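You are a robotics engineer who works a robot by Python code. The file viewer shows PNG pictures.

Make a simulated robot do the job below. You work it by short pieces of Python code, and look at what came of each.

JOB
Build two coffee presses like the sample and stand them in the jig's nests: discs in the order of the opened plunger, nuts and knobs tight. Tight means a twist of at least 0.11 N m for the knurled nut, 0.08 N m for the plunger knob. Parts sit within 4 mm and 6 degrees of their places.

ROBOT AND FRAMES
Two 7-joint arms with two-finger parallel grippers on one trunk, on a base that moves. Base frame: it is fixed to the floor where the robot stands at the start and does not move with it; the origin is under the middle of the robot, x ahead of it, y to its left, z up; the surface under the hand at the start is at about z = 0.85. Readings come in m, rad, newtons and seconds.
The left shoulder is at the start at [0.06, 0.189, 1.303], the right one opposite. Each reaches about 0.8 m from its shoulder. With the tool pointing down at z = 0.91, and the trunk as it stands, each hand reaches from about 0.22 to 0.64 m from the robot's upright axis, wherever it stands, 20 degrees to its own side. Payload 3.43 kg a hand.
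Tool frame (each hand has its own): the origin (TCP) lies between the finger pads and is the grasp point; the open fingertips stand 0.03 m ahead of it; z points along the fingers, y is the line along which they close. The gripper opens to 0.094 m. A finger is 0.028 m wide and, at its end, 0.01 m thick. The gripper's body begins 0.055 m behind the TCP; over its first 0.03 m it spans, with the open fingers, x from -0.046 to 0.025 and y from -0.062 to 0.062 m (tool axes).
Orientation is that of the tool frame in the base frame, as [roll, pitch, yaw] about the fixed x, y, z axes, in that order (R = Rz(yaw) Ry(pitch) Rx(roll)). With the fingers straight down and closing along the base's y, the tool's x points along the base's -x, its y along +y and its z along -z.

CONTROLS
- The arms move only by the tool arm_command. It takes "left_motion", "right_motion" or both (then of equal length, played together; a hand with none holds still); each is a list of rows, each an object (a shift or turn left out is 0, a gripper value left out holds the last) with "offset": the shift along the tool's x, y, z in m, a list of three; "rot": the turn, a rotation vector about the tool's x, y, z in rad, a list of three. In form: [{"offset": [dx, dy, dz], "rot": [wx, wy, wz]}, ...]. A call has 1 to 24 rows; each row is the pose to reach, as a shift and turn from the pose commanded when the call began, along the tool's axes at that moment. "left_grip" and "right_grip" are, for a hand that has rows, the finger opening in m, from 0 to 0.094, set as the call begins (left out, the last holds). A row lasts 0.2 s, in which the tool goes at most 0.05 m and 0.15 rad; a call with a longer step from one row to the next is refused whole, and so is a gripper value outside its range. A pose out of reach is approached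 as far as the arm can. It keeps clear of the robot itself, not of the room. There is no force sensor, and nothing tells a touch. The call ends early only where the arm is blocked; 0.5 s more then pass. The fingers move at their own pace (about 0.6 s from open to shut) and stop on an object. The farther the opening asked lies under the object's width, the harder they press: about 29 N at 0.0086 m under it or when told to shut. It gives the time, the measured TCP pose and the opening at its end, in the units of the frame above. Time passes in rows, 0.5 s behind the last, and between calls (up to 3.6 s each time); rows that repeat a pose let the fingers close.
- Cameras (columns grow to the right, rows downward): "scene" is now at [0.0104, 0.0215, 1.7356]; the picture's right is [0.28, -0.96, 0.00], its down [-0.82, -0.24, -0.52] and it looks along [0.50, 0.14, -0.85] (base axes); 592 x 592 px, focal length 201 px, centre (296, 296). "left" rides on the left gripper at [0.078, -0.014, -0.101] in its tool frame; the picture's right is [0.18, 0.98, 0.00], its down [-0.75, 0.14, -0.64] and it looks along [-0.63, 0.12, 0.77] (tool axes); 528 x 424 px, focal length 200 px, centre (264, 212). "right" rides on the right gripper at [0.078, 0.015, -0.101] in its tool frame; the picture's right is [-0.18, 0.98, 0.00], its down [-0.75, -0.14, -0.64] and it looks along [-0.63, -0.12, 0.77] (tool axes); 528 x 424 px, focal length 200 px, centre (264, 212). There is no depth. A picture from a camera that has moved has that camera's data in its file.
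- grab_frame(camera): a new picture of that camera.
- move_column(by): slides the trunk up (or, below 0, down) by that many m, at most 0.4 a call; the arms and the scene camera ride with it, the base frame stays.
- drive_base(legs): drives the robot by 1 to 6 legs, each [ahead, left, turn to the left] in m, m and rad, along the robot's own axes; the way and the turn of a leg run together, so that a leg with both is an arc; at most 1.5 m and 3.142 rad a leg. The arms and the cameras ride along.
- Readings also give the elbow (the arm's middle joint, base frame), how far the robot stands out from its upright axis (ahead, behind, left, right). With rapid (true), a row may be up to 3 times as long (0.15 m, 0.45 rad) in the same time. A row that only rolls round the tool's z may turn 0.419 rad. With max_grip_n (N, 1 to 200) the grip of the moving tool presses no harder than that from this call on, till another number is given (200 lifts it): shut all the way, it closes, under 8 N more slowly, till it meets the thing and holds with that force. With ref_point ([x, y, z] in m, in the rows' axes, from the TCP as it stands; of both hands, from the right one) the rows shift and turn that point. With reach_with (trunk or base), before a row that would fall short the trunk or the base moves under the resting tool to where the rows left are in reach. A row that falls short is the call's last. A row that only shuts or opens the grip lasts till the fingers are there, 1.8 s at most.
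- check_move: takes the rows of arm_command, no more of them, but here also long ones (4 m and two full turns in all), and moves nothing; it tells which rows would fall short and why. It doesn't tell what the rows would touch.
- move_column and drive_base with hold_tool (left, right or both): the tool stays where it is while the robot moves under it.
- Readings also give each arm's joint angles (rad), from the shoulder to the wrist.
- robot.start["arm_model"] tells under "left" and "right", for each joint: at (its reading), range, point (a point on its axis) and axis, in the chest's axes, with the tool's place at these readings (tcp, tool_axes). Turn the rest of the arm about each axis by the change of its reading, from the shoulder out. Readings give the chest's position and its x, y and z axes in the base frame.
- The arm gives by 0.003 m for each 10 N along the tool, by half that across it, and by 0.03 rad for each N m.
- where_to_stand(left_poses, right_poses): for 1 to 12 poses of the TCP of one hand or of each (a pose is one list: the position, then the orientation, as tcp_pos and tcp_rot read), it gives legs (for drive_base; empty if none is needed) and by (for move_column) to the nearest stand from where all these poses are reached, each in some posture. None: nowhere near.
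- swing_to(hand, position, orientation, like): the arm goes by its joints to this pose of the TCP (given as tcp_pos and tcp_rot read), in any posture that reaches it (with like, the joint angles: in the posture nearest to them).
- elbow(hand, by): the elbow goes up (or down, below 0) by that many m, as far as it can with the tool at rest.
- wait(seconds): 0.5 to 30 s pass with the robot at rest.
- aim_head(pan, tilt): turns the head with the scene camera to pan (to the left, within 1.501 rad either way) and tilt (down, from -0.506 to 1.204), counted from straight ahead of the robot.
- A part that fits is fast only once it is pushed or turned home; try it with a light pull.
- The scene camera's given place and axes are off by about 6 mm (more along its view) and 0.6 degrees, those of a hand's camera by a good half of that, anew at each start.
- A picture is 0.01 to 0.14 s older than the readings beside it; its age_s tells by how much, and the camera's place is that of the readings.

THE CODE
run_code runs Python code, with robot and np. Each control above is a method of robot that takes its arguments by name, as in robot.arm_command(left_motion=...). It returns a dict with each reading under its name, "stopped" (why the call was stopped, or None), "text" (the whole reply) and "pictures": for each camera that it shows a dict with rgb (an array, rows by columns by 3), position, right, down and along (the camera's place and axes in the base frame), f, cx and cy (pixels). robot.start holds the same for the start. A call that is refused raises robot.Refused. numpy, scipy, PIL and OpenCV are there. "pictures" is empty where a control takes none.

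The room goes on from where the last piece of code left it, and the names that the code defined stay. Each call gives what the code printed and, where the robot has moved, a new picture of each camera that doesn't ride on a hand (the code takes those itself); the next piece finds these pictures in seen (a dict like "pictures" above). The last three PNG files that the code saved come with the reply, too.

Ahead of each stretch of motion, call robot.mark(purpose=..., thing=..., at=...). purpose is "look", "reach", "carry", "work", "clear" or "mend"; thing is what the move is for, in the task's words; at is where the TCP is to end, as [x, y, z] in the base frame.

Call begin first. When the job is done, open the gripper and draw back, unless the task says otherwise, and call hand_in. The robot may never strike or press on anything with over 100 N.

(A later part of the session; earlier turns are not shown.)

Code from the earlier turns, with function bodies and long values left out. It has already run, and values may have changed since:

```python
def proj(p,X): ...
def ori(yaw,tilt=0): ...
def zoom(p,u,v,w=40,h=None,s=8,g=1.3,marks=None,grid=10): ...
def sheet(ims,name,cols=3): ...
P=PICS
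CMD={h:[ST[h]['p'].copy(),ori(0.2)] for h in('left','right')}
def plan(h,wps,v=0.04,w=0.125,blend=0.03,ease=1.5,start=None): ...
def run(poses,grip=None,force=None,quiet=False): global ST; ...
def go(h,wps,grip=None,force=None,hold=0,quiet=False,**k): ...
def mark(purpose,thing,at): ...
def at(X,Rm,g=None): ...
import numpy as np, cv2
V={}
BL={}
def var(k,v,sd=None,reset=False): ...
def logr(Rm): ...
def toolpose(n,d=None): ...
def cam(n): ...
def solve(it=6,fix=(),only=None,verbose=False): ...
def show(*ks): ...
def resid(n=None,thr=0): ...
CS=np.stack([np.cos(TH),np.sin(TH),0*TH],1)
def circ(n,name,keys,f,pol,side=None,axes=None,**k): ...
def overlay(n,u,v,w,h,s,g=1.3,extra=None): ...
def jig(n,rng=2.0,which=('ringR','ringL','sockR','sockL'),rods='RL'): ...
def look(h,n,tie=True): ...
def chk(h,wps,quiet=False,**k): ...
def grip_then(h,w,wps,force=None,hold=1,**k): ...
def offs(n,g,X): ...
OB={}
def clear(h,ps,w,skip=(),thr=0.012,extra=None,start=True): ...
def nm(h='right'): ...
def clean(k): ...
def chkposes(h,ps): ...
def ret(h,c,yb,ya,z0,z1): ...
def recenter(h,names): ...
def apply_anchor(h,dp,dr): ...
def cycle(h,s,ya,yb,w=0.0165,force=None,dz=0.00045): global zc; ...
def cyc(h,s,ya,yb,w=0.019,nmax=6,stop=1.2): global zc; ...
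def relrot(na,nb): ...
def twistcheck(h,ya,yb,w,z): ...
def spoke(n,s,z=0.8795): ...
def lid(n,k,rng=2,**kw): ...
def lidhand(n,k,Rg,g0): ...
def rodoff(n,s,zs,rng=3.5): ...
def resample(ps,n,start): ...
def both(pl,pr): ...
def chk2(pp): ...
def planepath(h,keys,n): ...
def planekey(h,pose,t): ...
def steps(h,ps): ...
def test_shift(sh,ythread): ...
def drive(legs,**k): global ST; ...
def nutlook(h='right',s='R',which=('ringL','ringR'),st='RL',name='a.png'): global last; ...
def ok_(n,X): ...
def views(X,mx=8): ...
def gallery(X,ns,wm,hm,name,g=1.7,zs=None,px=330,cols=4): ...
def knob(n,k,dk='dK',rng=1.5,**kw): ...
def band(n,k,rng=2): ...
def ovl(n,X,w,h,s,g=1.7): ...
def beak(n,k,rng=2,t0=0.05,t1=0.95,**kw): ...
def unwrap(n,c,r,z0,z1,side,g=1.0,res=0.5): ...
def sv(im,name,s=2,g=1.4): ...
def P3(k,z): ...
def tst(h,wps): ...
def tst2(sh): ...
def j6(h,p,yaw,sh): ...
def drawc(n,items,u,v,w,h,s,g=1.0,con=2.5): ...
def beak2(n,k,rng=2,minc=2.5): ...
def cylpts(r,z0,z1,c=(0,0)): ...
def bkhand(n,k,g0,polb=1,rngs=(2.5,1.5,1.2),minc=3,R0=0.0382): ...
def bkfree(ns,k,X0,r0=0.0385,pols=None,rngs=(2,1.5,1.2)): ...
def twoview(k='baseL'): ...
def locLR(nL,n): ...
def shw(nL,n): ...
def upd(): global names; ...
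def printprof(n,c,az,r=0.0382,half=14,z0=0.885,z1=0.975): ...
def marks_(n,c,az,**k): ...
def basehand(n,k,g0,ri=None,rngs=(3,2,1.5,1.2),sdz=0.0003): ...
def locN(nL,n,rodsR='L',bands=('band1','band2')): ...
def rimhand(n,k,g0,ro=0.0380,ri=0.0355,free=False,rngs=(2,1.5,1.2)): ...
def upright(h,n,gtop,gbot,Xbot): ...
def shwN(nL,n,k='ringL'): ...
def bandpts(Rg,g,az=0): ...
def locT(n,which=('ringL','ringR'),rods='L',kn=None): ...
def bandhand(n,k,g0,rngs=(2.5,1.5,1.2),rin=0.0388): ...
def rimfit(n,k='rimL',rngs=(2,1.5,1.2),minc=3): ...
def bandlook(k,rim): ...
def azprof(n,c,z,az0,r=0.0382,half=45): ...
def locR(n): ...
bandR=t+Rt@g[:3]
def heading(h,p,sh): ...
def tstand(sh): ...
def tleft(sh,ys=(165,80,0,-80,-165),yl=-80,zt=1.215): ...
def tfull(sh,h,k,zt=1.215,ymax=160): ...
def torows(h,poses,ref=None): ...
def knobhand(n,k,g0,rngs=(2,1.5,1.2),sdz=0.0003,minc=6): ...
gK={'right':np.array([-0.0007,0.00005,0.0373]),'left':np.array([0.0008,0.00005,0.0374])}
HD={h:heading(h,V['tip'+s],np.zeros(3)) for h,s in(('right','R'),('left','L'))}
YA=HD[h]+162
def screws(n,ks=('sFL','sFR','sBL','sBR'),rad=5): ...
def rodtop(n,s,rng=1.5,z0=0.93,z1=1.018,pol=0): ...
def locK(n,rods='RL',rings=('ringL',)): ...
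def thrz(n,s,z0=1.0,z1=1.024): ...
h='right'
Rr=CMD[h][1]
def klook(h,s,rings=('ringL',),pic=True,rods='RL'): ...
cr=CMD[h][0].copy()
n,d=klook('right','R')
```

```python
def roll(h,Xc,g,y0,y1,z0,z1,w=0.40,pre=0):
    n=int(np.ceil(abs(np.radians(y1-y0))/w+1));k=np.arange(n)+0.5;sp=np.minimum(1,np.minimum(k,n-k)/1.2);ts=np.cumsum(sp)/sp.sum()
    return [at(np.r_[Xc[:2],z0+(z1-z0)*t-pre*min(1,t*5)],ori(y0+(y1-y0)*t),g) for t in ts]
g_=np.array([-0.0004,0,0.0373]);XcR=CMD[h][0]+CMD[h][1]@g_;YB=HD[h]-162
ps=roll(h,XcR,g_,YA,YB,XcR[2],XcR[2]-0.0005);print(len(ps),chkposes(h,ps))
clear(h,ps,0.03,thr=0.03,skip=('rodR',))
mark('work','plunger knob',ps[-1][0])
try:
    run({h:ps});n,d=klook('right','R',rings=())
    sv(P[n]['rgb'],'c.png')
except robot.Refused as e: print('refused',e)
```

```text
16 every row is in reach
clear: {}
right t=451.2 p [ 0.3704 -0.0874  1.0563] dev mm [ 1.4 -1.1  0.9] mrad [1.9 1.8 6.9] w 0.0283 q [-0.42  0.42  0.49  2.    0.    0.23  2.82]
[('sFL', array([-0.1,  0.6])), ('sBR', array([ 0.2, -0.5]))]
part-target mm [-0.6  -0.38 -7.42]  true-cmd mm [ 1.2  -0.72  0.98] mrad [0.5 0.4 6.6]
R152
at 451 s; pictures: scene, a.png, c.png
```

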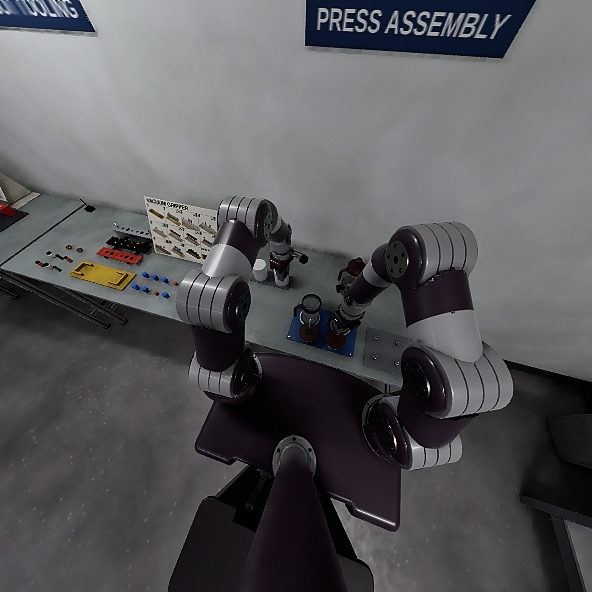

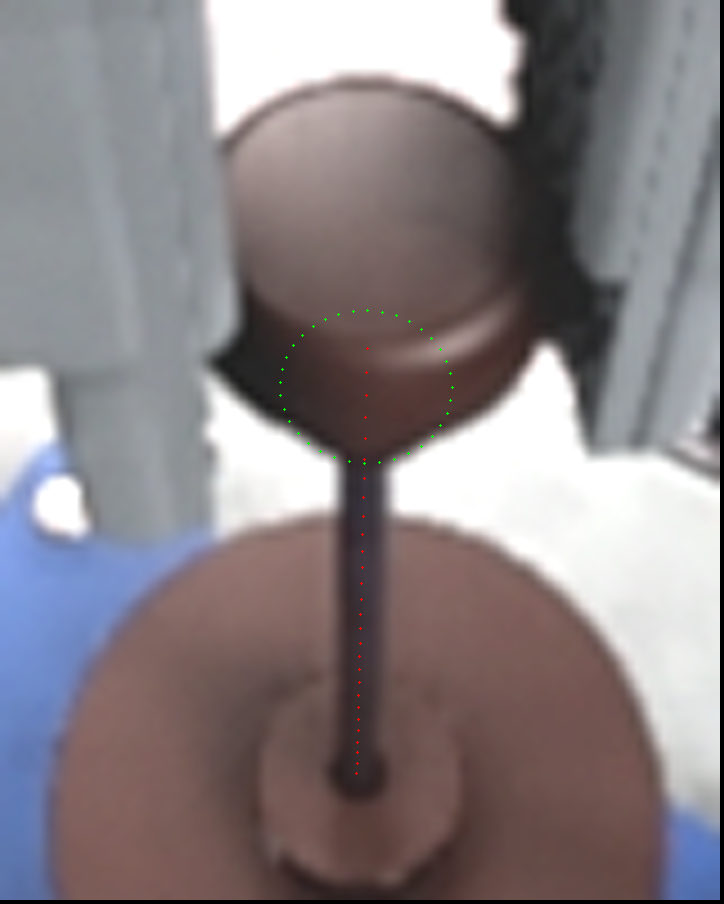

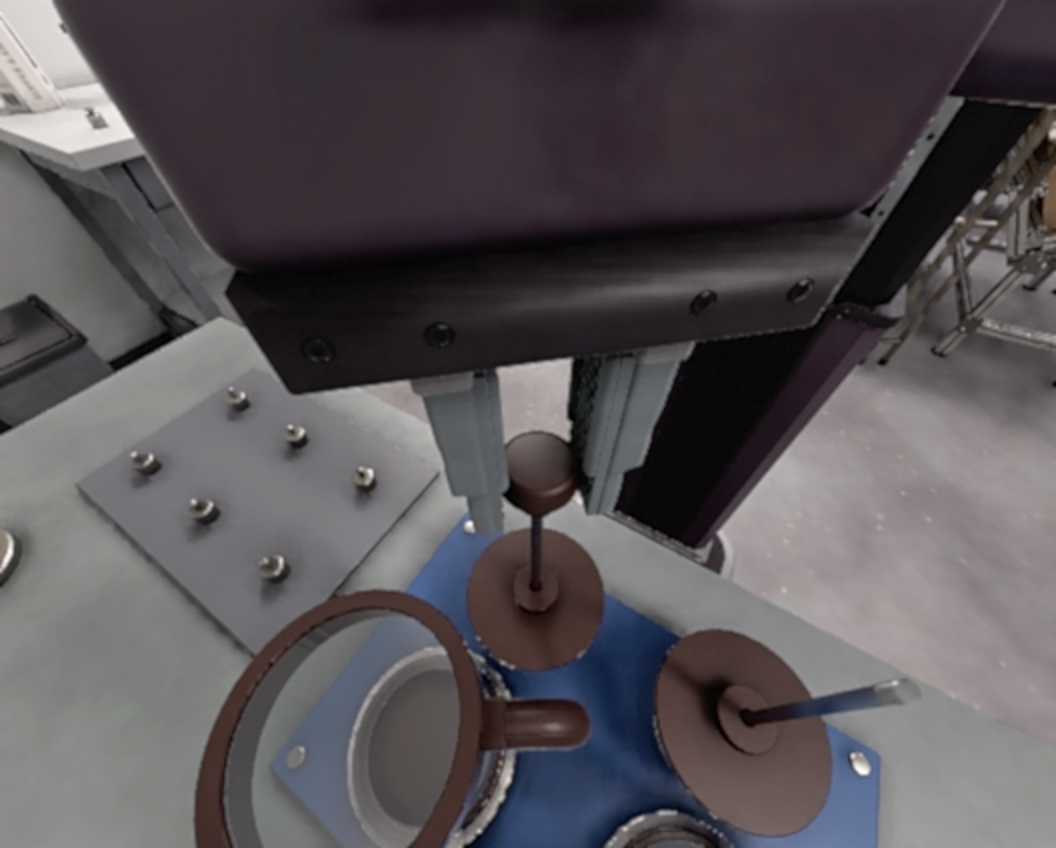

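```python
def lids(n,rng,ss='RL'):
    for s in ss:
        circ(n,'ld'+s,['ld'+s,'dLid'],lambda c,d:([c[0],c[1],d[0]],d[1]),-1,'far',rng=rng,minc=12)
def locK(n,rods='RL',rings=('ringL',),ls='RL'):
    for rng in(3,2,1.5):
        o=screws(n);jig(n,rng,which=rings,rods=rods);lids(n,min(rng,2),ls)
        for k in rings: BL.pop((n,k+'i','e'),None)
        solve(4,only=['d_'+n])
ns=['R148','R149','R150','R151','R152']
for it_ in range(2):
    for n_ in ns: lids(n_,2)
    solve(5,only=['ldR','ldL','dLid']+['d_'+n_ for n_ in ns])
show('ldR','ldL','dLid')
def knobz(n,h):
    t,Rt=toolpose(n);g=knobhand(n,'hk'+n,gK[h]+[0,0,0],sdz=0.002) if False else None
    return t[2]
for n_ in ns: print(n_,np.round((toolpose(n_)[0]+toolpose(n_)[1]@gK['right']-V['tipR'])*1e3,2))
KZ={'right':[],'left':[]}
def kcycle(h,s,ya,yb,w=0.0245,dz=0.0009,pre=0.0012,wo=0.037):
    Xc=XC[h];g=GC[h];z=(CMD[h][0]+CMD[h][1]@g)[2]
    zr=ZR[h]   # commanded knob height for an unloaded grip
    ps=[tuple(CMD[h])]+roll(h,Xc,g,yb,ya,z,zr);run({h:ps},{h:wo},quiet=True)
    n0=nm(h);look(h,n0);locK(n0,rings=())
    ps=[tuple(CMD[h])]+roll(h,Xc,g,ya,yb,zr,zr-dz,pre=pre);run({h:ps},{h:w})
    n1=nm(h);look(h,n1);locK(n1,rings=())
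    t0,R0=toolpose(n0);t1,R1=toolpose(n1);print(n0,n1,'tool z open %.2f  after stroke %.2f  cmd %.2f'%(t0[2]*1e3,t1[2]*1e3,CMD[h][0][2]*1e3),'mrad',np.round(logr(R1@CMD[h][1].T)*1e3,1))
    return n0,n1
XC={'right':XcR.copy()};GC={'right':np.array([-0.0002,0,0.0373])};ZR={'right':(toolpose('R152')[0][2]-0.0373)-0.0004}
n0,n1=kcycle('right','R',YA,YB);ZR['right']-=0.0009
sheet([zoom(P[k],268,262,80,100,7,1.8) for k in('R151',n0,'R152',n1)],'a.png',4)
```

```text
ldR [370.6 -87. ] +- [0.2 0.1]
ldL [369.3  33. ] +- [0.2 0.3]
dLid [909.7  42. ] +- [0.5 0.1]
R148 [2.32 0.5  8.37]
R149 [ 0.12 -0.65  1.83]
R150 [-0.02 -0.65 -4.16]
R151 [-0.03  0.02 -5.77]
R152 [-0.49 -0.35 -6.7 ]
right t=459.4 p [ 0.3688 -0.0875  1.0548] dev mm [-0.1 -1.1  0.2] mrad [ 1.5 -4.  -2.1] w 0.0284 q [-0.42  0.37  0.58  1.94 -0.    0.24  2.83]
R153 R154 tool z open 1056.14  after stroke 1055.05  cmd 1054.61 mrad [ 2.7 -2.9  0. ]
at 459 s; pictures: scene
```

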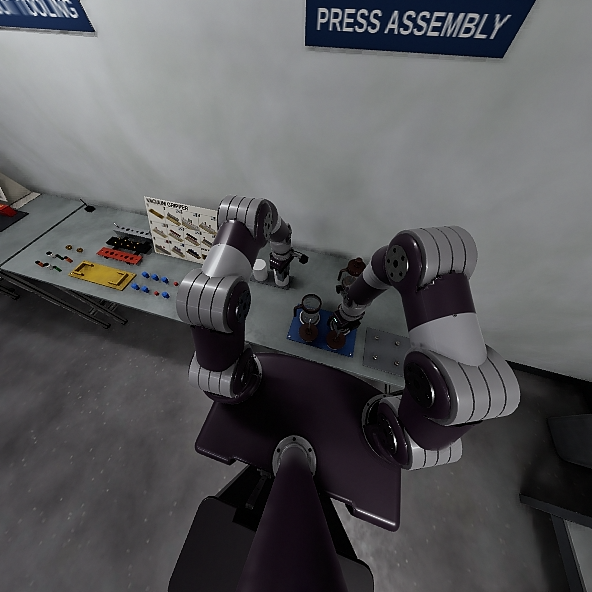

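```python
def knobabs(n,s):
    k='ka'+n;clean(k);t,Rt=toolpose(n);h=P[n]['cam'];X0=t+Rt@gK[h];var(k,np.r_[V['tip'+s][:2],X0[2]],[0.0003,0.0003,0.003],reset=True)
    A=Rt@ori(0).T
    for rng in(2.5,1.5,1.2):
        circ(n,'ktf',[k],lambda g:(g+[0,0,0.0259],0.0139,A),-1,rng=rng,minc=10,mask=False,sel=CS[:,0]>0.72,neff=6)
        circ(n,'ksb',[k],lambda g:(g,0.0075,A),-1,rng=rng,minc=10,mask=False,sel=(CS[:,0]<-0.75)&(CS[:,0]>-0.92),neff=4)
        circ(n,'kcb',[k],lambda g:(g+[0,0,0.0155],0.0143,A),-1,rng=rng,minc=10,mask=False,sel=(CS[:,0]<-0.55)&(CS[:,0]>-0.88),neff=4)
        solve(4,only=[k])
    for kk in('ktf','ksb','kcb'): BL.pop((n,kk,'e'),None)
    return round(float(V[k][2]-V['tip'+s][2])*1e3,2)
for k in('R150','R151','R152','R153','R154'): print(k,knobabs(k,'R'))
sheet([zoom(P[k],268,262,60,100,7,1.8) for k in('R151','R153','R152','R154')],'b.png',4)
```

```text
R150 -5.5
R151 -6.89
R152 -5.03
R153 -7.42
R154 -5.89
at 459 s; pictures: b.png
```

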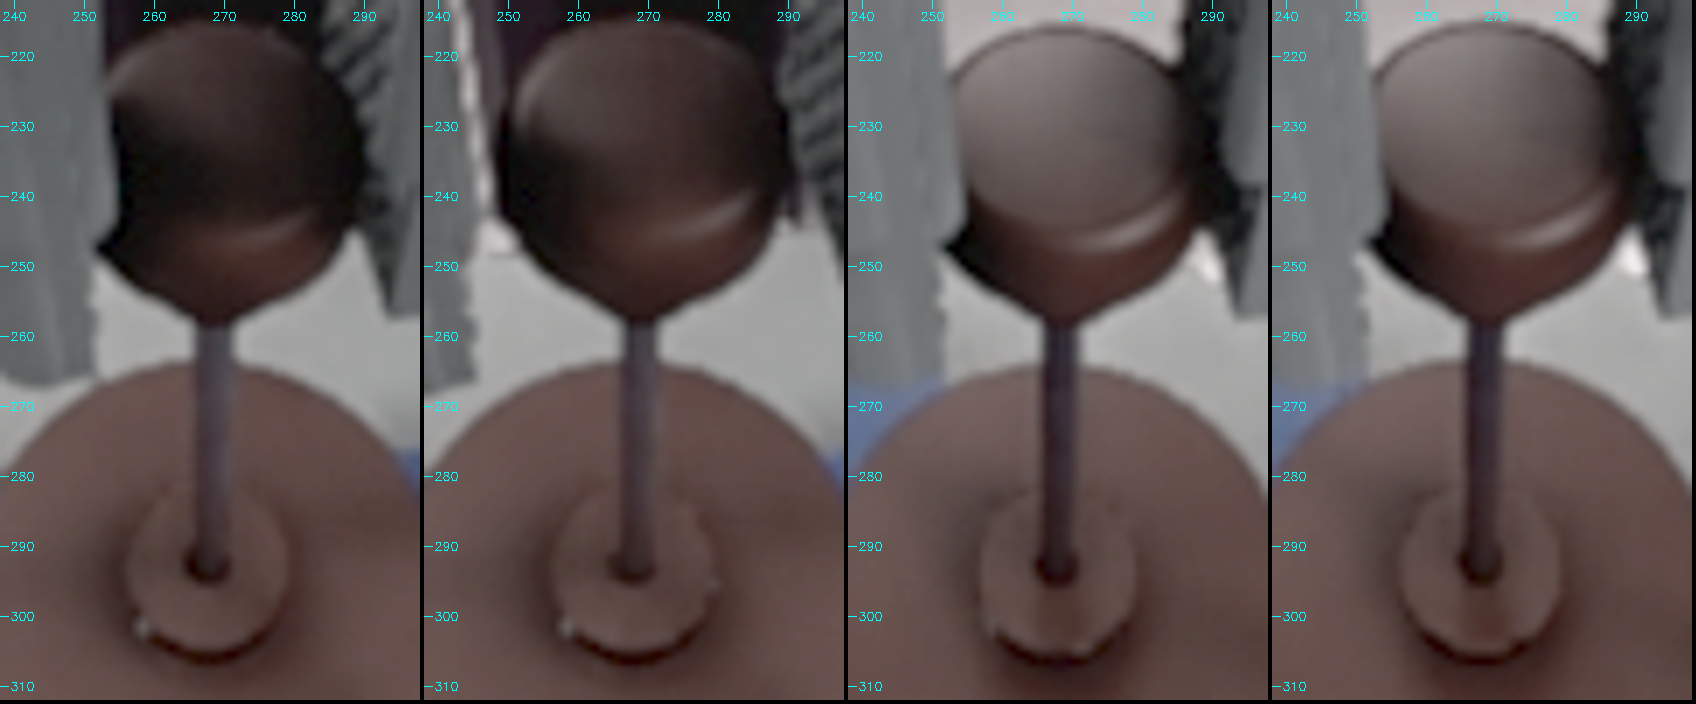

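```python
for i in range(2):
    n0,n1=kcycle('right','R',YA,YB);ZR['right']-=0.0009;print('   knob',knobabs(n0,'R'),knobabs(n1,'R'))
sheet([zoom(P[k],268,262,60,100,7,1.8) for k in('R153',n0,'R154',n1)],'a.png',4)
```

```text
right t=467.4 p [ 0.3706 -0.0871  1.0541] dev mm [ 1.8 -0.6  0.4] mrad [ 0.2 -2.6  0.9] w 0.0285 q [-0.42  0.35  0.63  1.9   0.    0.24  2.82]
R155 R156 tool z open 1056.40  after stroke 1054.79  cmd 1053.71 mrad [ 2.8 -2.8  2. ]
   knob -8.5 -7.31
right t=475.5 p [ 0.3697 -0.0878  1.0538] dev mm [ 0.9 -1.3  1. ] mrad [-1.1  0.3 -2.1] w 0.0286 q [-0.42  0.34  0.67  1.88 -0.    0.26  2.83]
R157 R158 tool z open 1054.89  after stroke 1054.11  cmd 1052.81 mrad [-0.3  1.4 -1.5]
   knob -9.54 -8.06
at 475 s; pictures: scene, a.png
```

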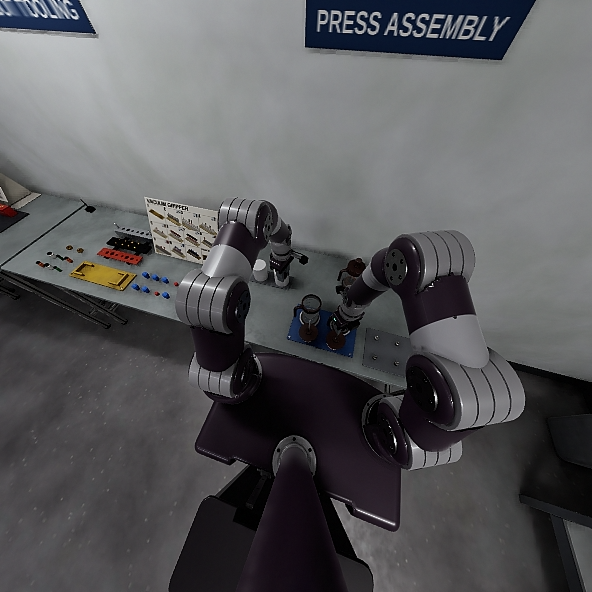

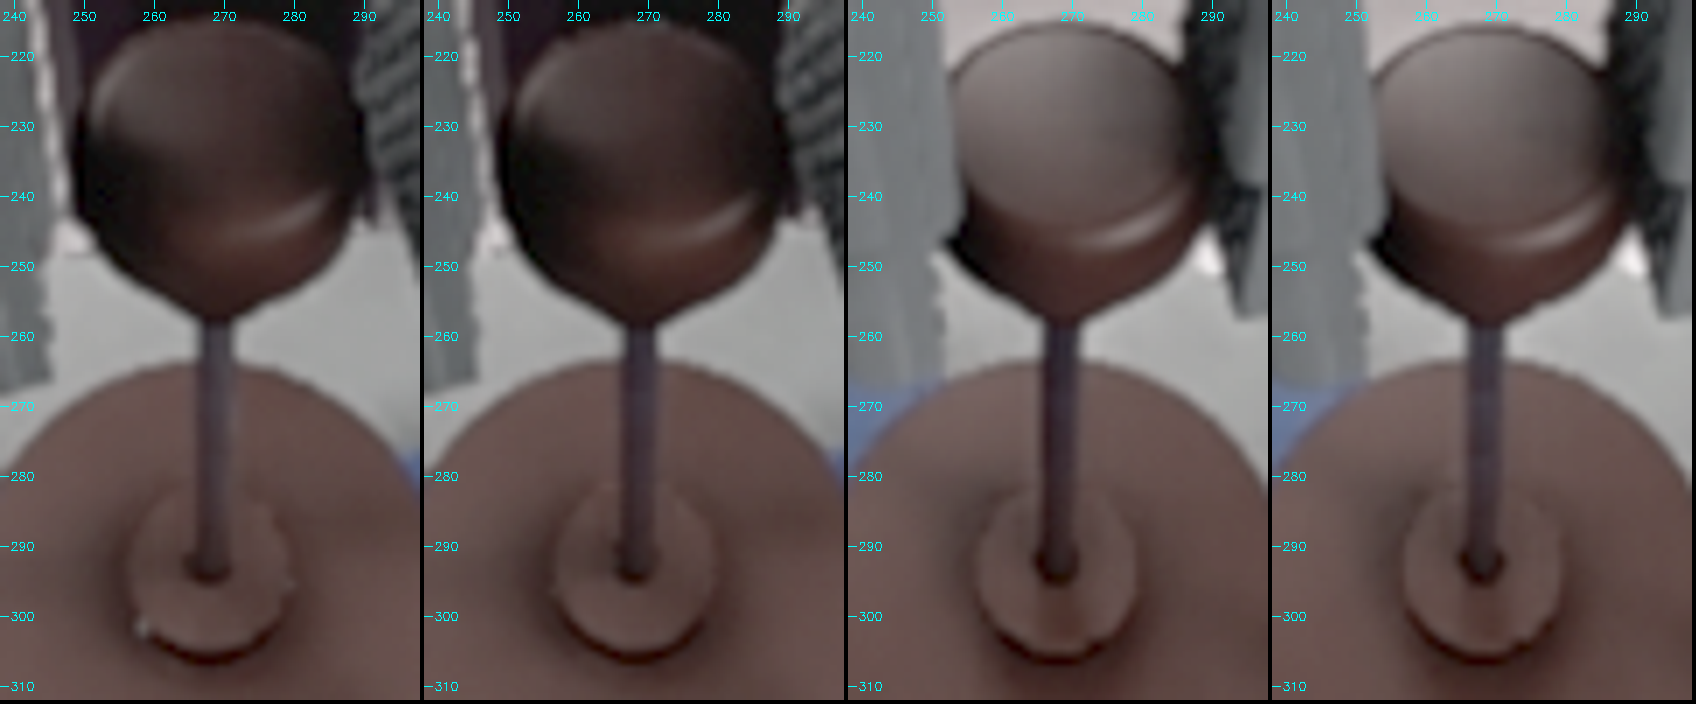

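```python
n0,n1=kcycle('right','R',YA,YB,dz=0.0005);ZR['right']-=0.0005;print('   knob',knobabs(n0,'R'),knobabs(n1,'R'))
sheet([zoom(P[k],268,272,100,120,5,1.8) for k in('R157',n0,'R158',n1)],'b.png',4)
```

```text
right t=483.3 p [ 0.3703 -0.0878  1.0523] dev mm [ 1.4 -1.3 -0. ] mrad [-2.1 -6.   6.9] w 0.0287 q [-0.42  0.33  0.69  1.87 -0.01  0.25  2.83]
R159 R160 tool z open 1054.76  after stroke 1052.51  cmd 1052.31 mrad [-1.3 -6.1  7.7]
   knob -10.52 -8.56
at 483 s; pictures: scene
```

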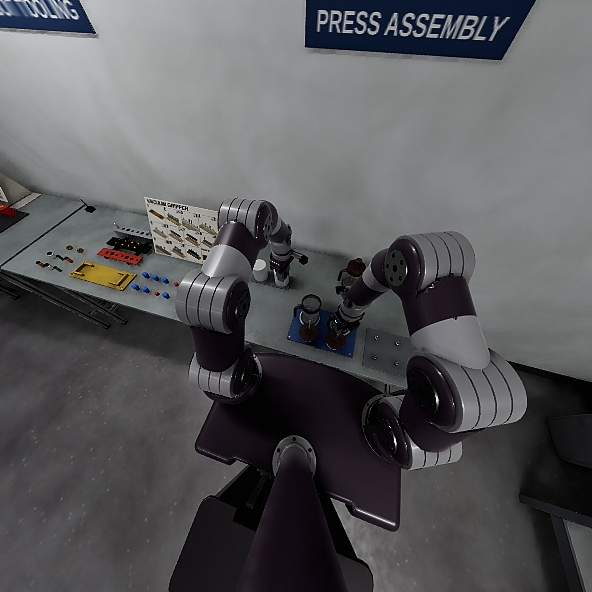

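```python
n0,n1=kcycle('right','R',YA,YB,w=0.024,dz=0.0,pre=0.0008);print('   knob',knobabs(n0,'R'),knobabs(n1,'R'))
sheet([zoom(P[k],268,272,100,120,4,1.8) for k in('R159',n0,'R160',n1)],'k1.png',4)
```

```text
right t=491.5 p [ 0.369  -0.0878  1.052 ] dev mm [ 0.1 -1.4 -0.7] mrad [-1.8 -0.3  6.9] w 0.0284 q [-0.42  0.32  0.7   1.86 -0.01  0.26  2.83]
R161 R162 tool z open 1053.12  after stroke 1052.65  cmd 1052.71 mrad [-0.9 -0.3  7. ]
   knob -11.14 -7.56
at 491 s; pictures: scene, k1.png
```

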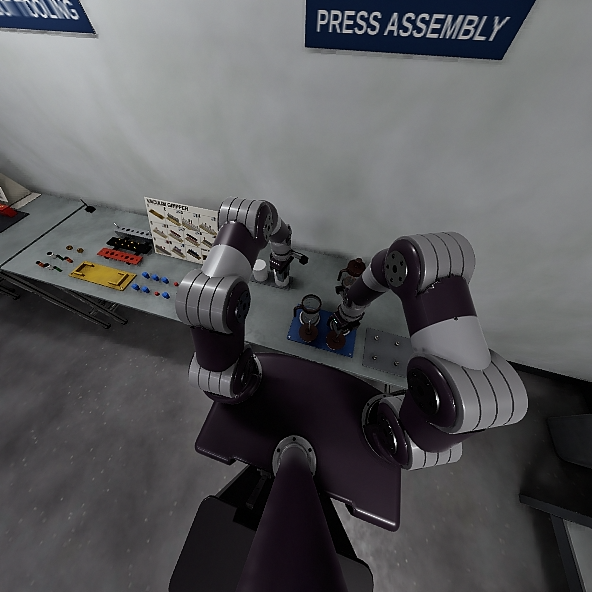

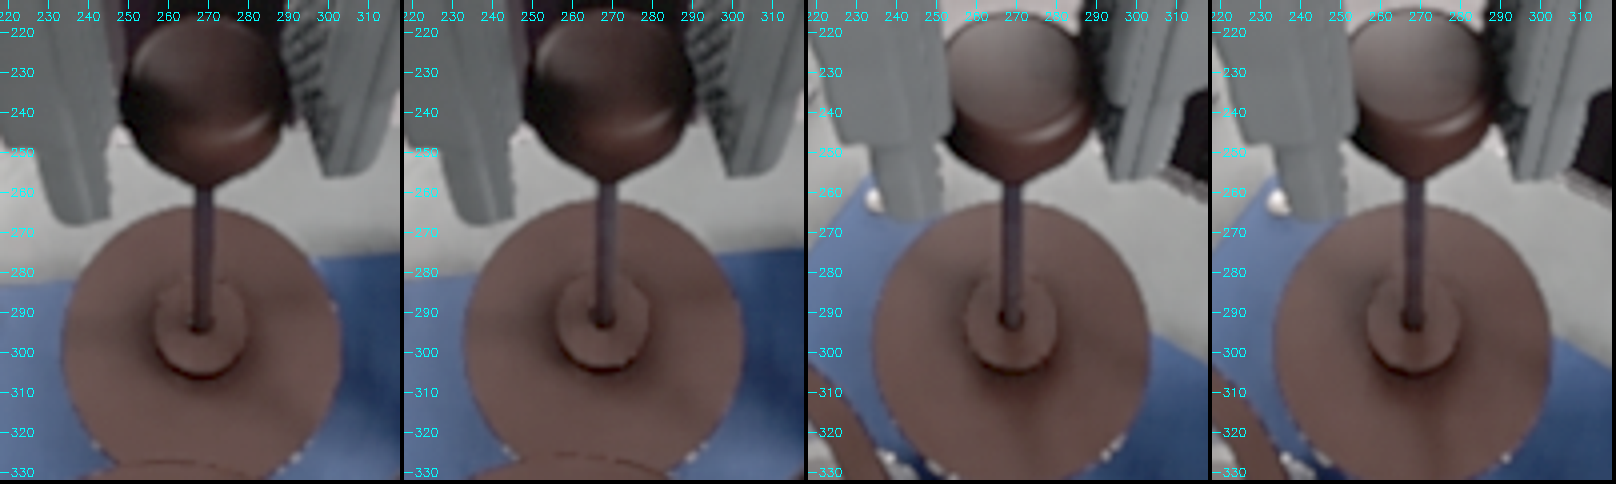

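```python
h='right';mark('work','plunger knob',CMD[h][0]);grip_then(h,0.034,[])
n=nm(h);look(h,n);locK(n,rings=());t1,R1=toolpose('R162');t2,R2=toolpose(n)
print(n,'spring-back mrad',np.round(logr(R2@R1.T)*1e3,1),'mm',np.round((t2-t1)*1e3,1),'knob',knobabs(n,'R'));nOpen=n
print('tool xy - rod',np.round((t2+R2@[0,0,0.037]-V['tipR'])*1e3,2),' in tool',np.round(R2.T@(V['tipR']-t2)*1e3,2))
sheet([zoom(P[k],268,272,100,120,5,1.8) for k in('R162',n)],'k2.png',2)
```

```text
right t=492.1 p [ 0.3691 -0.0875  1.0523] dev mm [ 0.3 -1.  -0.4] mrad [-3.9  1.9 -3.1] w 0.034 q [-0.42  0.32  0.7   1.86 -0.01  0.27  2.84]
R163 spring-back mrad [-0.6  1.9 -9. ] mm [0.4 0.1 0.6] knob -8.78
tool xy - rod [  0.32  -0.12 -10.29]  in tool [-0.18 -0.3  26.71]
at 492 s; pictures: scene, k2.png
```

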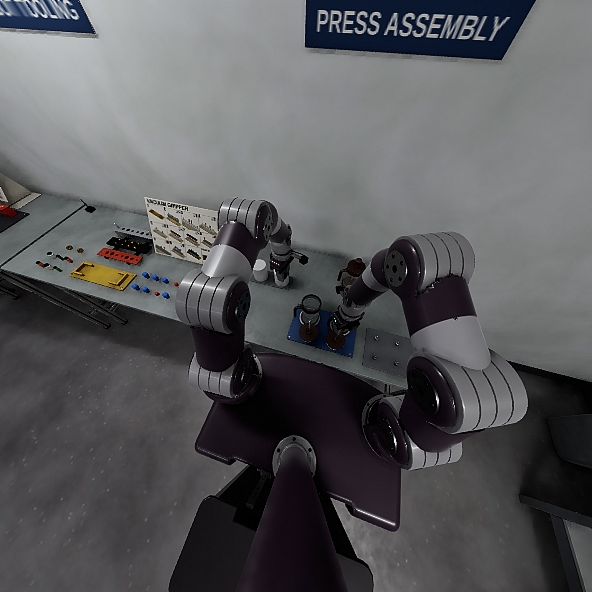

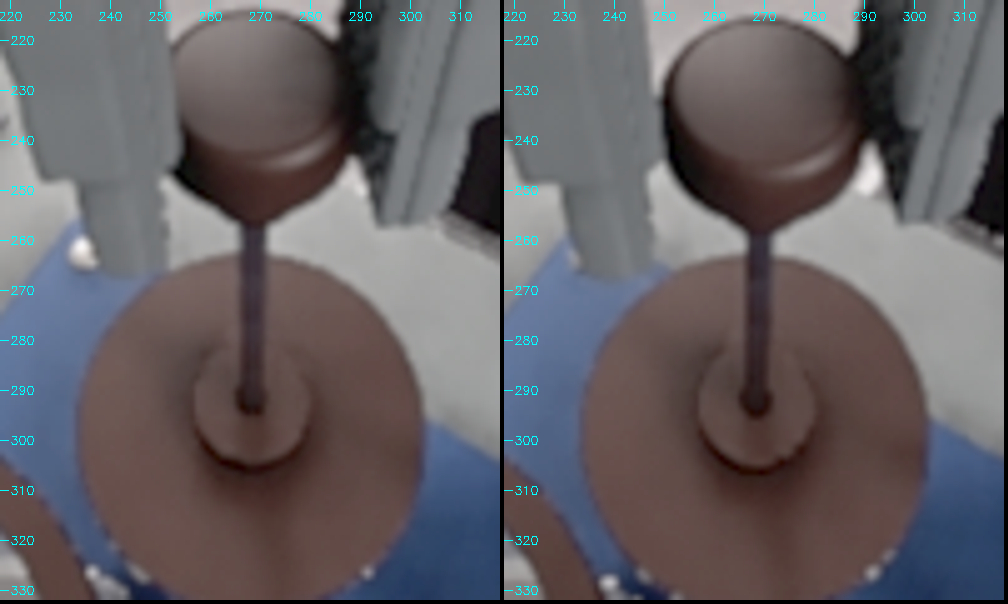

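```python
LP=np.r_[cylpts(0.0417,0.1436,0.149),cylpts(0.0338,0.149,0.188),cylpts(0.008,0.188,0.195)]
for k in('rodR','stackR','nutR','lidR','hubR','sockR'): OB.pop(k,None)
cr=CMD[h][0].copy();Rr=CMD[h][1];off=t2-cr;print(off)
tR=np.r_[bandR[:2]-off[:2],1.208]
wps=[(cr+[0,0,0.012],Rr,0.006),(cr+[-0.006,0,0.08],Rr,0.03),(np.r_[cr[0]-0.006,cr[1],1.213],Rr,0.03),(tR+[0,0,0.003],Rr,0.025),(tR,Rr,0.01)]
ps=plan(h,wps,blend=0.012);m=clear(h,ps[3:],0.03,thr=0.025,extra=LP,start=False)
if m>0.004 and chk(h,wps,blend=0.012):
    grip_then(h,0.0205,[])
    mark('carry','plunger',tR-[0,0,0.144]);go(h,wps,blend=0.012)
    nL,n=twoview();sv(P[n]['rgb'],'c.png')
```

```text
[ 0.0018 -0.0008  0.0005]
clear: {'load-bkR': (np.float64(7.0), 8), 'load-hR': (np.float64(17.8), 0)}
13 rows: every row is in reach
right t=492.7 p [ 0.369  -0.0873  1.0517] dev mm [ 0.1 -0.8 -1. ] mrad [-1.4 -6.7 -2.1] w 0.0281 q [-0.43  0.32  0.7   1.86 -0.01  0.26  2.84]
right t=495.8 p [ 0.4607 -0.1028  1.2087] dev mm [ 0.7 -2.   0.7] mrad [-1.3 -3.9 -2.1] w 0.028 q [-0.3   0.25  0.38  1.66 -0.    0.84  2.7 ]
L164 R165
at 496 s; pictures: scene, c.png
```

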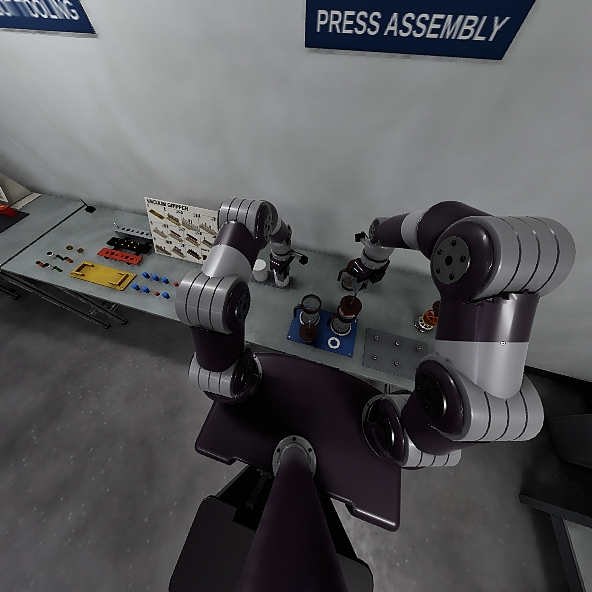

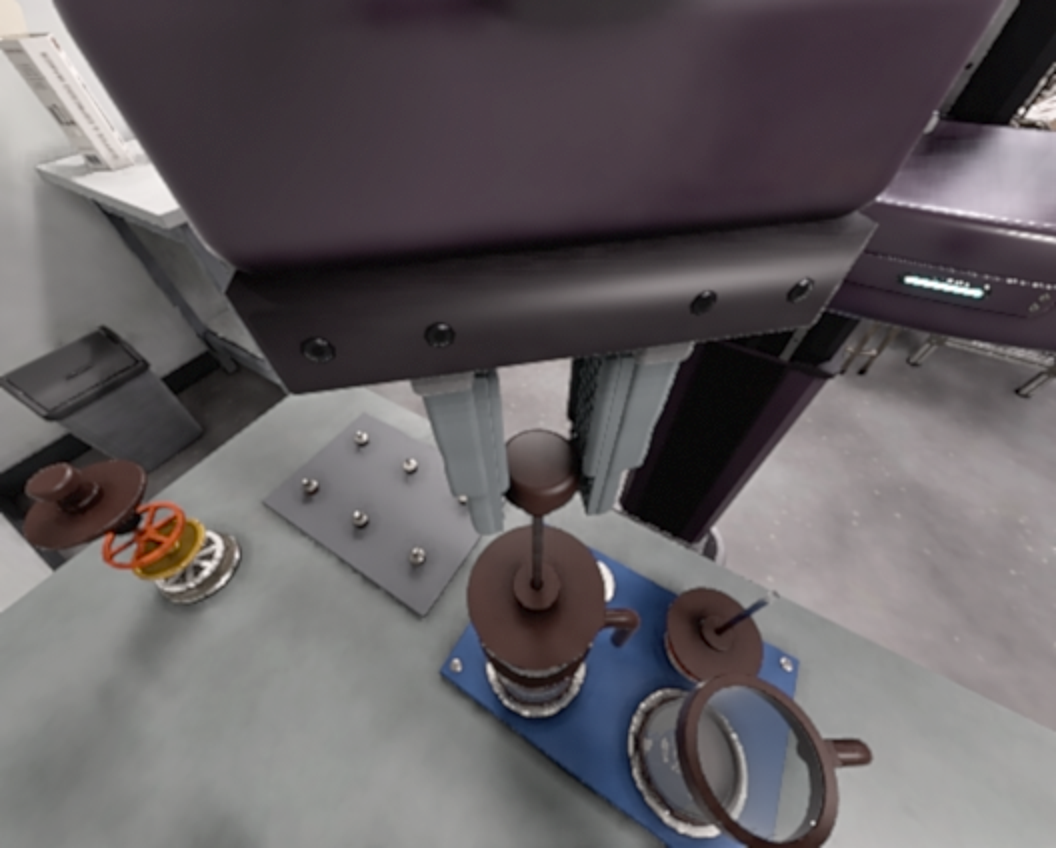

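```python
def locP(n,rods='L',ls='L',rings=('ringL','ringR')):
    for rng in(3,2,1.5):
        o=screws(n);jig(n,rng,which=rings,rods=rods);lids(n,min(rng,2),ls)
        for k in rings: BL.pop((n,k+'i','e'),None)
        solve(4,only=['d_'+n])
def lidh(n,k,g0,rngs=(3,2,1.5,1.2),sdz=0.0004,minc=8):
    clean(k);var(k,np.array(g0,float),[0.003,0.003,sdz],reset=True);n2=n+'h';P[n2]=dict(P[n]);var('d_'+n2,np.zeros(6),1e-7);t,Rt=toolpose(n2);A=Rt@ori(0).T
    for kk in list(BL):
        if kk[0]==n2: del BL[kk]
    for rng in rngs:
        circ(n2,'ff',[k],lambda g:(t+Rt@g,V['dLid'][1],A),-1,rng=rng,minc=minc,mask=False,sel=(CS[:,0]>-0.35))
        solve(4,only=[k])
    show(k);resid(n2);return V[k].copy()
n='R165';locP(n);resid(n);show('d_'+n)
t2,R2=toolpose(nOpen);g0=R2.T@(np.r_[V['ldR'],V['dLid'][0]]-t2);print('expected',g0)
gl0=lidh(nOpen,'hl0',g0);gl=lidh(n,'hl1',g0-[0,0,0.0005])
t,Rt=toolpose(n);Xl=t+Rt@gl;Xk=t+Rt@gK[h];ax=(Xk-Xl)/np.linalg.norm(Xk-Xl);print('axis tilt mrad',np.round(ax[:2]*1e3,1))
Xd=Xl-ax*0.035;print('disc centre - band mm',np.round((Xd-bandR)*1e3,2))
it=[(Xl,0.042,(255,0,0)),(np.r_[bandR[:2],1.0053],0.0417,(0,255,0)),(np.r_[bandR[:2],0.9821],0.0417,(0,255,255))]
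u=proj(cam(n),Xl);sheet([drawc(n,it,u[0],u[1]+12,110,120,7,con=2),overlay(n+'h',u[0],u[1]+12,110,120,7,1.8)],'a.png',2)
```

```text
('R165', 'cmd', 'c') 6 rms 0.78 [ 0.3 -0.6  0.4 -0.5 -1.4 -1. ]
('R165', 'sBR', 'pt') 2 rms 0.82 [-0.9  0.7]
('R165', 'ringLo', 'e') 57 rms 1.05 
('R165', 'ringRo', 'e') 33 rms 0.84 
('R165', 'rodL1', 'e') 30 rms 0.40 
('R165', 'rodL-1', 'e') 32 rms 0.53 
('R165', 'ldL', 'e') 34 rms 0.40 
d_R165 [-0.2  0.7  0.1  0.2  0.8 -1.2] +- [0.4 0.3 0.4 1.  1.1 0.9]
expected [ 0.0004 -0.0002  0.1435]
hl0 [  0.4  -0.3 143.5] +- [0.3 0.2 0.4]
('R163h', 'ff', 'e') 30 rms 0.48 
hl1 [  0.3  -0.5 143.2] +- [0.3 0.2 0.4]
('R165h', 'ff', 'e') 43 rms 0.88 
axis tilt mrad [-7.6 -8.6]
disc centre - band mm [-0.74  0.65 25.68]
at 496 s; pictures: a.png
```

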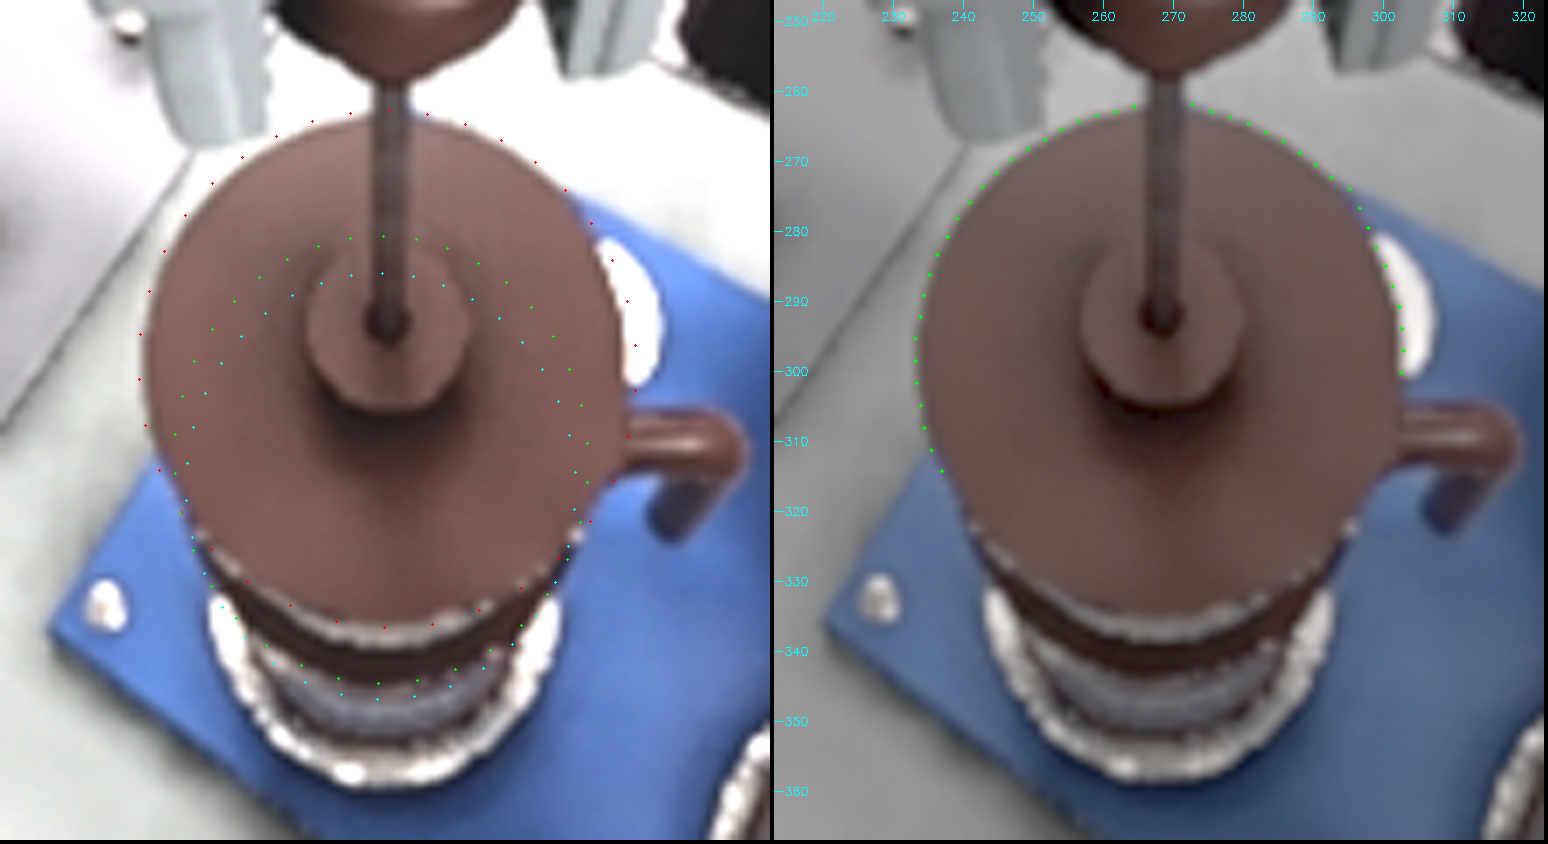

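```python
var('bdR',bandR[:2].copy(),0.001,reset=True);var('bdL',np.array([0.4588,0.0487]),0.001,reset=True);var('dbd',np.array([1.0055,0.0344,0.0417]),[0.0005,0.0003,0.0002],reset=True)
def bandin(n,s,rng,side=None,minc=10):
    circ(n,'bd'+s+'i',['bd'+s,'dbd'],lambda c,d:([c[0],c[1],d[0]],d[1]),1,side,rng=rng,minc=minc)
for rng in(2.5,1.5,1.2):
    for k in('R152','R154','R156','R158','R160','R162','R163'): bandin(k,'R',rng,'near')
    for k in('R148','R149','R153','R155'): bandin(k,'R',rng)
    bandin('R165','R',min(rng,1.5),'near');bandin('R165','L',rng,'near');bandin('R148','L',rng,'near')
    solve(4,only=['bdR','bdL','dbd'])
show('bdR','bdL','dbd');print(bandR)
for k in('R165','R163','R148'):
    for kk,(ks,f) in BL.items():
        if kk[0]==k and kk[1].startswith('bd'): r_=f(*[V[x] for x in ks]);print(kk,len(r_),np.round(np.sqrt(np.mean(r_**2)),2))
sheet([ovl('R165',np.r_[V['bdR'],1.0],110,120,6,1.8),ovl('R163',np.r_[V['bdR'],1.0],200,180,4,1.8)],'b.png',2)
print((Xl[:2]-V['bdR'])*1e3)
```

```text
bdR [ 462.  -100.8] +- [0. 0.]
bdL [458.9  50. ] +- [0.1 0.1]
dbd [1004.3   34.5   41.7] +- [0.2 0.  0.2]
[ 0.4618 -0.1016  1.0046]
Traceback (most recent call last):
  File "code203", line 11, in <module>
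    for kk,(ks,f) in BL.items():
           ^^^^^^
ValueError: too many values to unpack (expected 2)
at 496 s; pictures: none, as the robot has not moved
```

```python
resid('R165');resid('R163');resid('R148')
sheet([ovl('R165',np.r_[V['bdR'],1.0],110,120,6,1.8),ovl('R163',np.r_[V['bdR'],1.0],200,180,4,1.8)],'k3.png',2)
print((Xl[:2]-V['bdR'])*1e3)
```

```text
('R165', 'cmd', 'c') 6 rms 0.78 [ 0.3 -0.6  0.4 -0.5 -1.4 -1. ]
('R165', 'sBR', 'pt') 2 rms 0.82 [-0.9  0.7]
('R165', 'ringLo', 'e') 57 rms 1.05 
('R165', 'ringRo', 'e') 33 rms 0.84 
('R165', 'rodL1', 'e') 30 rms 0.40 
('R165', 'rodL-1', 'e') 32 rms 0.53 
('R165', 'ldL', 'e') 34 rms 0.40 
('R165', 'bdRi', 'e') 16 rms 0.88 
('R165', 'bdLi', 'e') 24 rms 0.72 
('R163', 'cmd', 'c') 6 rms 0.81 [ 1.5 -0.6  0.4 -0.5  0.5 -0.7]
('R163', 'sFL', 'pt') 2 rms 1.10 [-1.3 -0.8]
('R163', 'sBR', 'pt') 2 rms 0.75 [ 0.3 -1. ]
('R163', 'rodR1', 'e') 30 rms 0.85 
('R163', 'rodR-1', 'e') 30 rms 1.19 
('R163', 'rodL1', 'e') 29 rms 0.45 
('R163', 'rodL-1', 'e') 33 rms 0.68 
('R163', 'ldR', 'e') 22 rms 0.30 
('R163', 'ldL', 'e') 32 rms 0.51 
('R163', 'bdRi', 'e') 17 rms 0.63 
('R148', 'cmd', 'c') 6 rms 0.96 [ 1.8  0.4  0.3  0.4 -1.3  0.4]
('R148', 'sFR', 'pt') 2 rms 0.45 [0.2 0.6]
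('R148', 'ringLo', 'e') 24 rms 1.34 
('R148', 'rodR1', 'e') 26 rms 1.07 
('R148', 'rodR-1', 'e') 7 rms 0.69 
('R148', 'rodL1', 'e') 26 rms 0.81 
('R148', 'rodL-1', 'e') 32 rms 0.50 
('R148', 'ldR', 'e') 19 rms 0.31 
('R148', 'ldL', 'e') 25 rms 1.81 
('R148', 'bdRi', 'e') 41 rms 0.86 
('R148', 'bdLi', 'e') 14 rms 1.44 
[-1.2278 -0.4484]
at 496 s; pictures: k3.png
```

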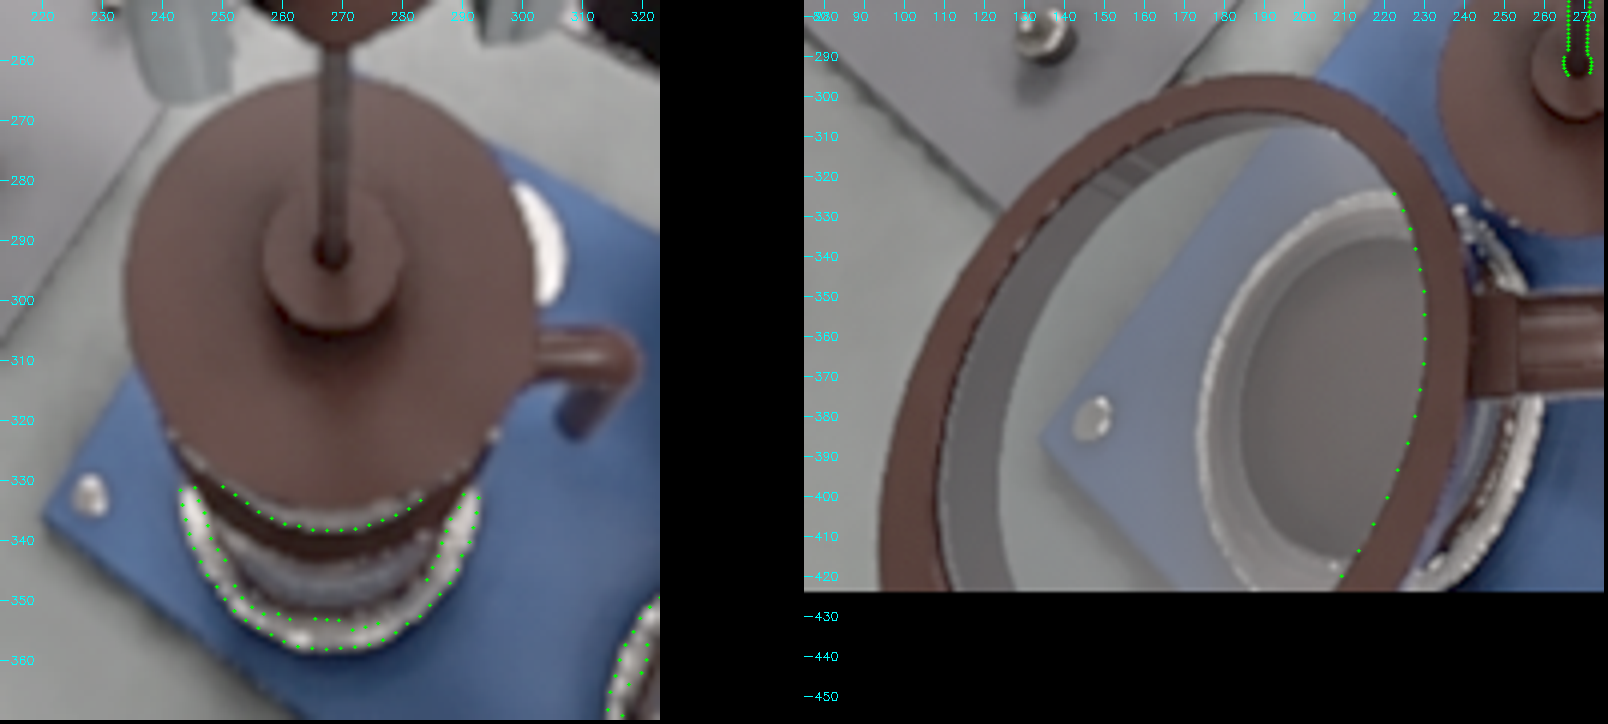

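```python
def plook(h,s,gl_,rods='L',ls='L',name='a.png'):
    n=nm(h);look(h,n);locP(n,rods,ls)
    for rng in(1.5,1.2):
        for s_ in 'RL':
            if s_!=s: bandin(n,s_,rng,'near') if not DONE.get(s_) else None
        solve(3,only=['d_'+n])
    g=lidh(n,'hl'+n,gl_);t,Rt=toolpose(n);Xl=t+Rt@g;c=P[n]['cmd'][h]
    print(n,'lid top - band top mm',np.round((Xl-np.r_[V['bd'+s],1.005])*1e3,2),' true-cmd',np.round((t-c[0])*1e3,2),'mrad',np.round(logr(Rt@c[1].T)*1e3,1))
    it=[(Xl,0.042,(255,0,0)),(np.r_[V['bd'+s],1.0045],0.0417,(0,255,0)),(np.r_[V['bd'+s],1.0045],0.0345,(0,255,255))]
    u=proj(cam(n),Xl);sheet([drawc(n,it,u[0],u[1]+12,120,130,7,con=2)],name,1);return n,g,Xl[:2]-V['bd'+s]
DONE={}
cr=CMD[h][0].copy();go(h,[(cr+[0.001,0.0002,-0.012],Rr,0.005)],blend=0)
n,g,d=plook('right','R',gl,name='k4.png')
```

```text
right t=497.0 p [ 0.462  -0.1013  1.1943] dev mm [ 1.1 -0.7 -1.7] mrad [-1.3 -3.9 -2.1] w 0.028 q [-0.3   0.27  0.4   1.66 -0.    0.81  2.7 ]
hlR166 [  0.3  -0.5 143.2] +- [0.3 0.2 0.4]
('R166h', 'ff', 'e') 42 rms 0.72 
R166 lid top - band top mm [ 0.43  0.39 47.32]  true-cmd [ 1.16 -0.02 -0.48] mrad [-2.5 -3.2 -3.1]
at 497 s; pictures: scene, k4.png
```

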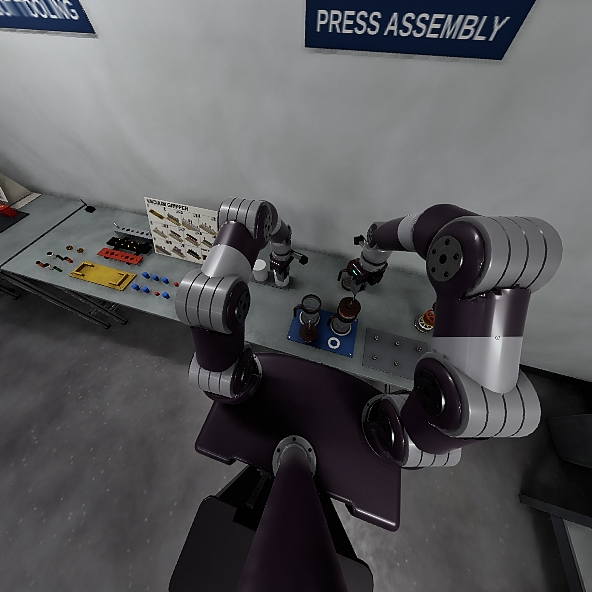

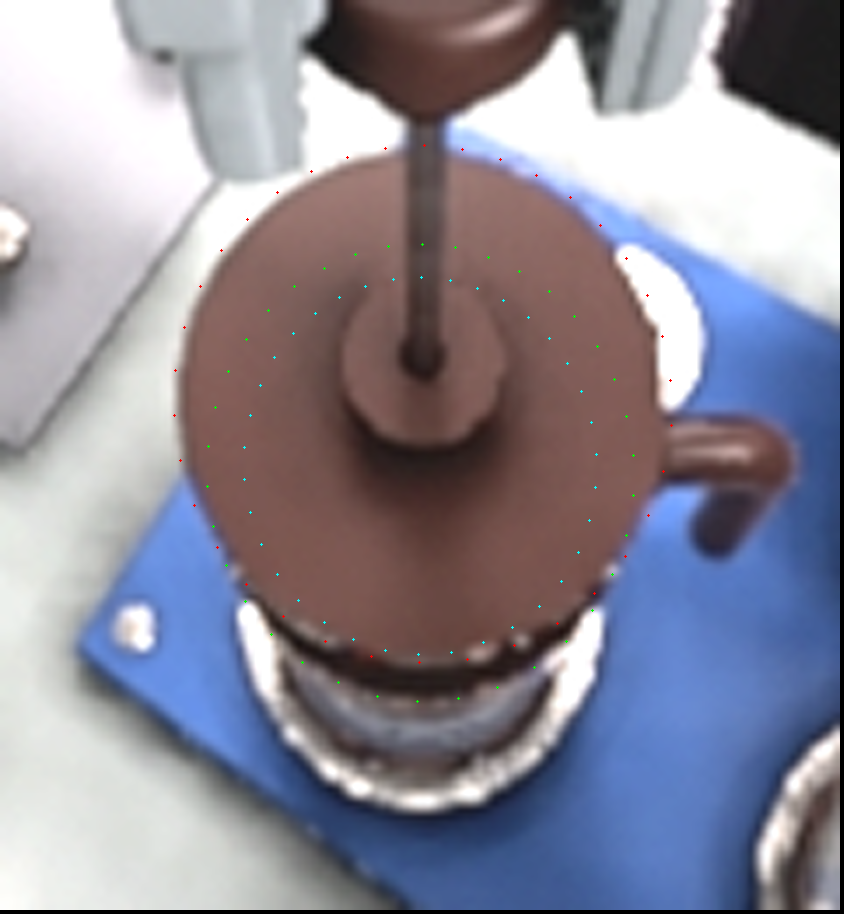

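```python
cr=CMD[h][0].copy();go(h,[(cr+[-0.0004,-0.0005,-0.002],Rr,0.002),(cr+[-0.0004,-0.0005,-0.0165],Rr,0.003)],blend=0)
n,g,d=plook('right','R',gl,name='k5.png')
```

```text
right t=498.9 p [ 0.4607 -0.1018  1.1803] dev mm [ 0.2 -0.7  0.8] mrad [-1.3 -3.9 -2.1] w 0.028 q [-0.29  0.29  0.42  1.67 -0.    0.76  2.7 ]
hlR167 [  0.3  -0.6 143.1] +- [0.3 0.2 0.4]
('R167h', 'ff', 'e') 41 rms 1.09 
R167 lid top - band top mm [-0.29 -0.16 31.35]  true-cmd [ 0.85 -0.1  -0.03] mrad [-2.5 -3.2 -3. ]
at 499 s; pictures: scene, k5.png
```

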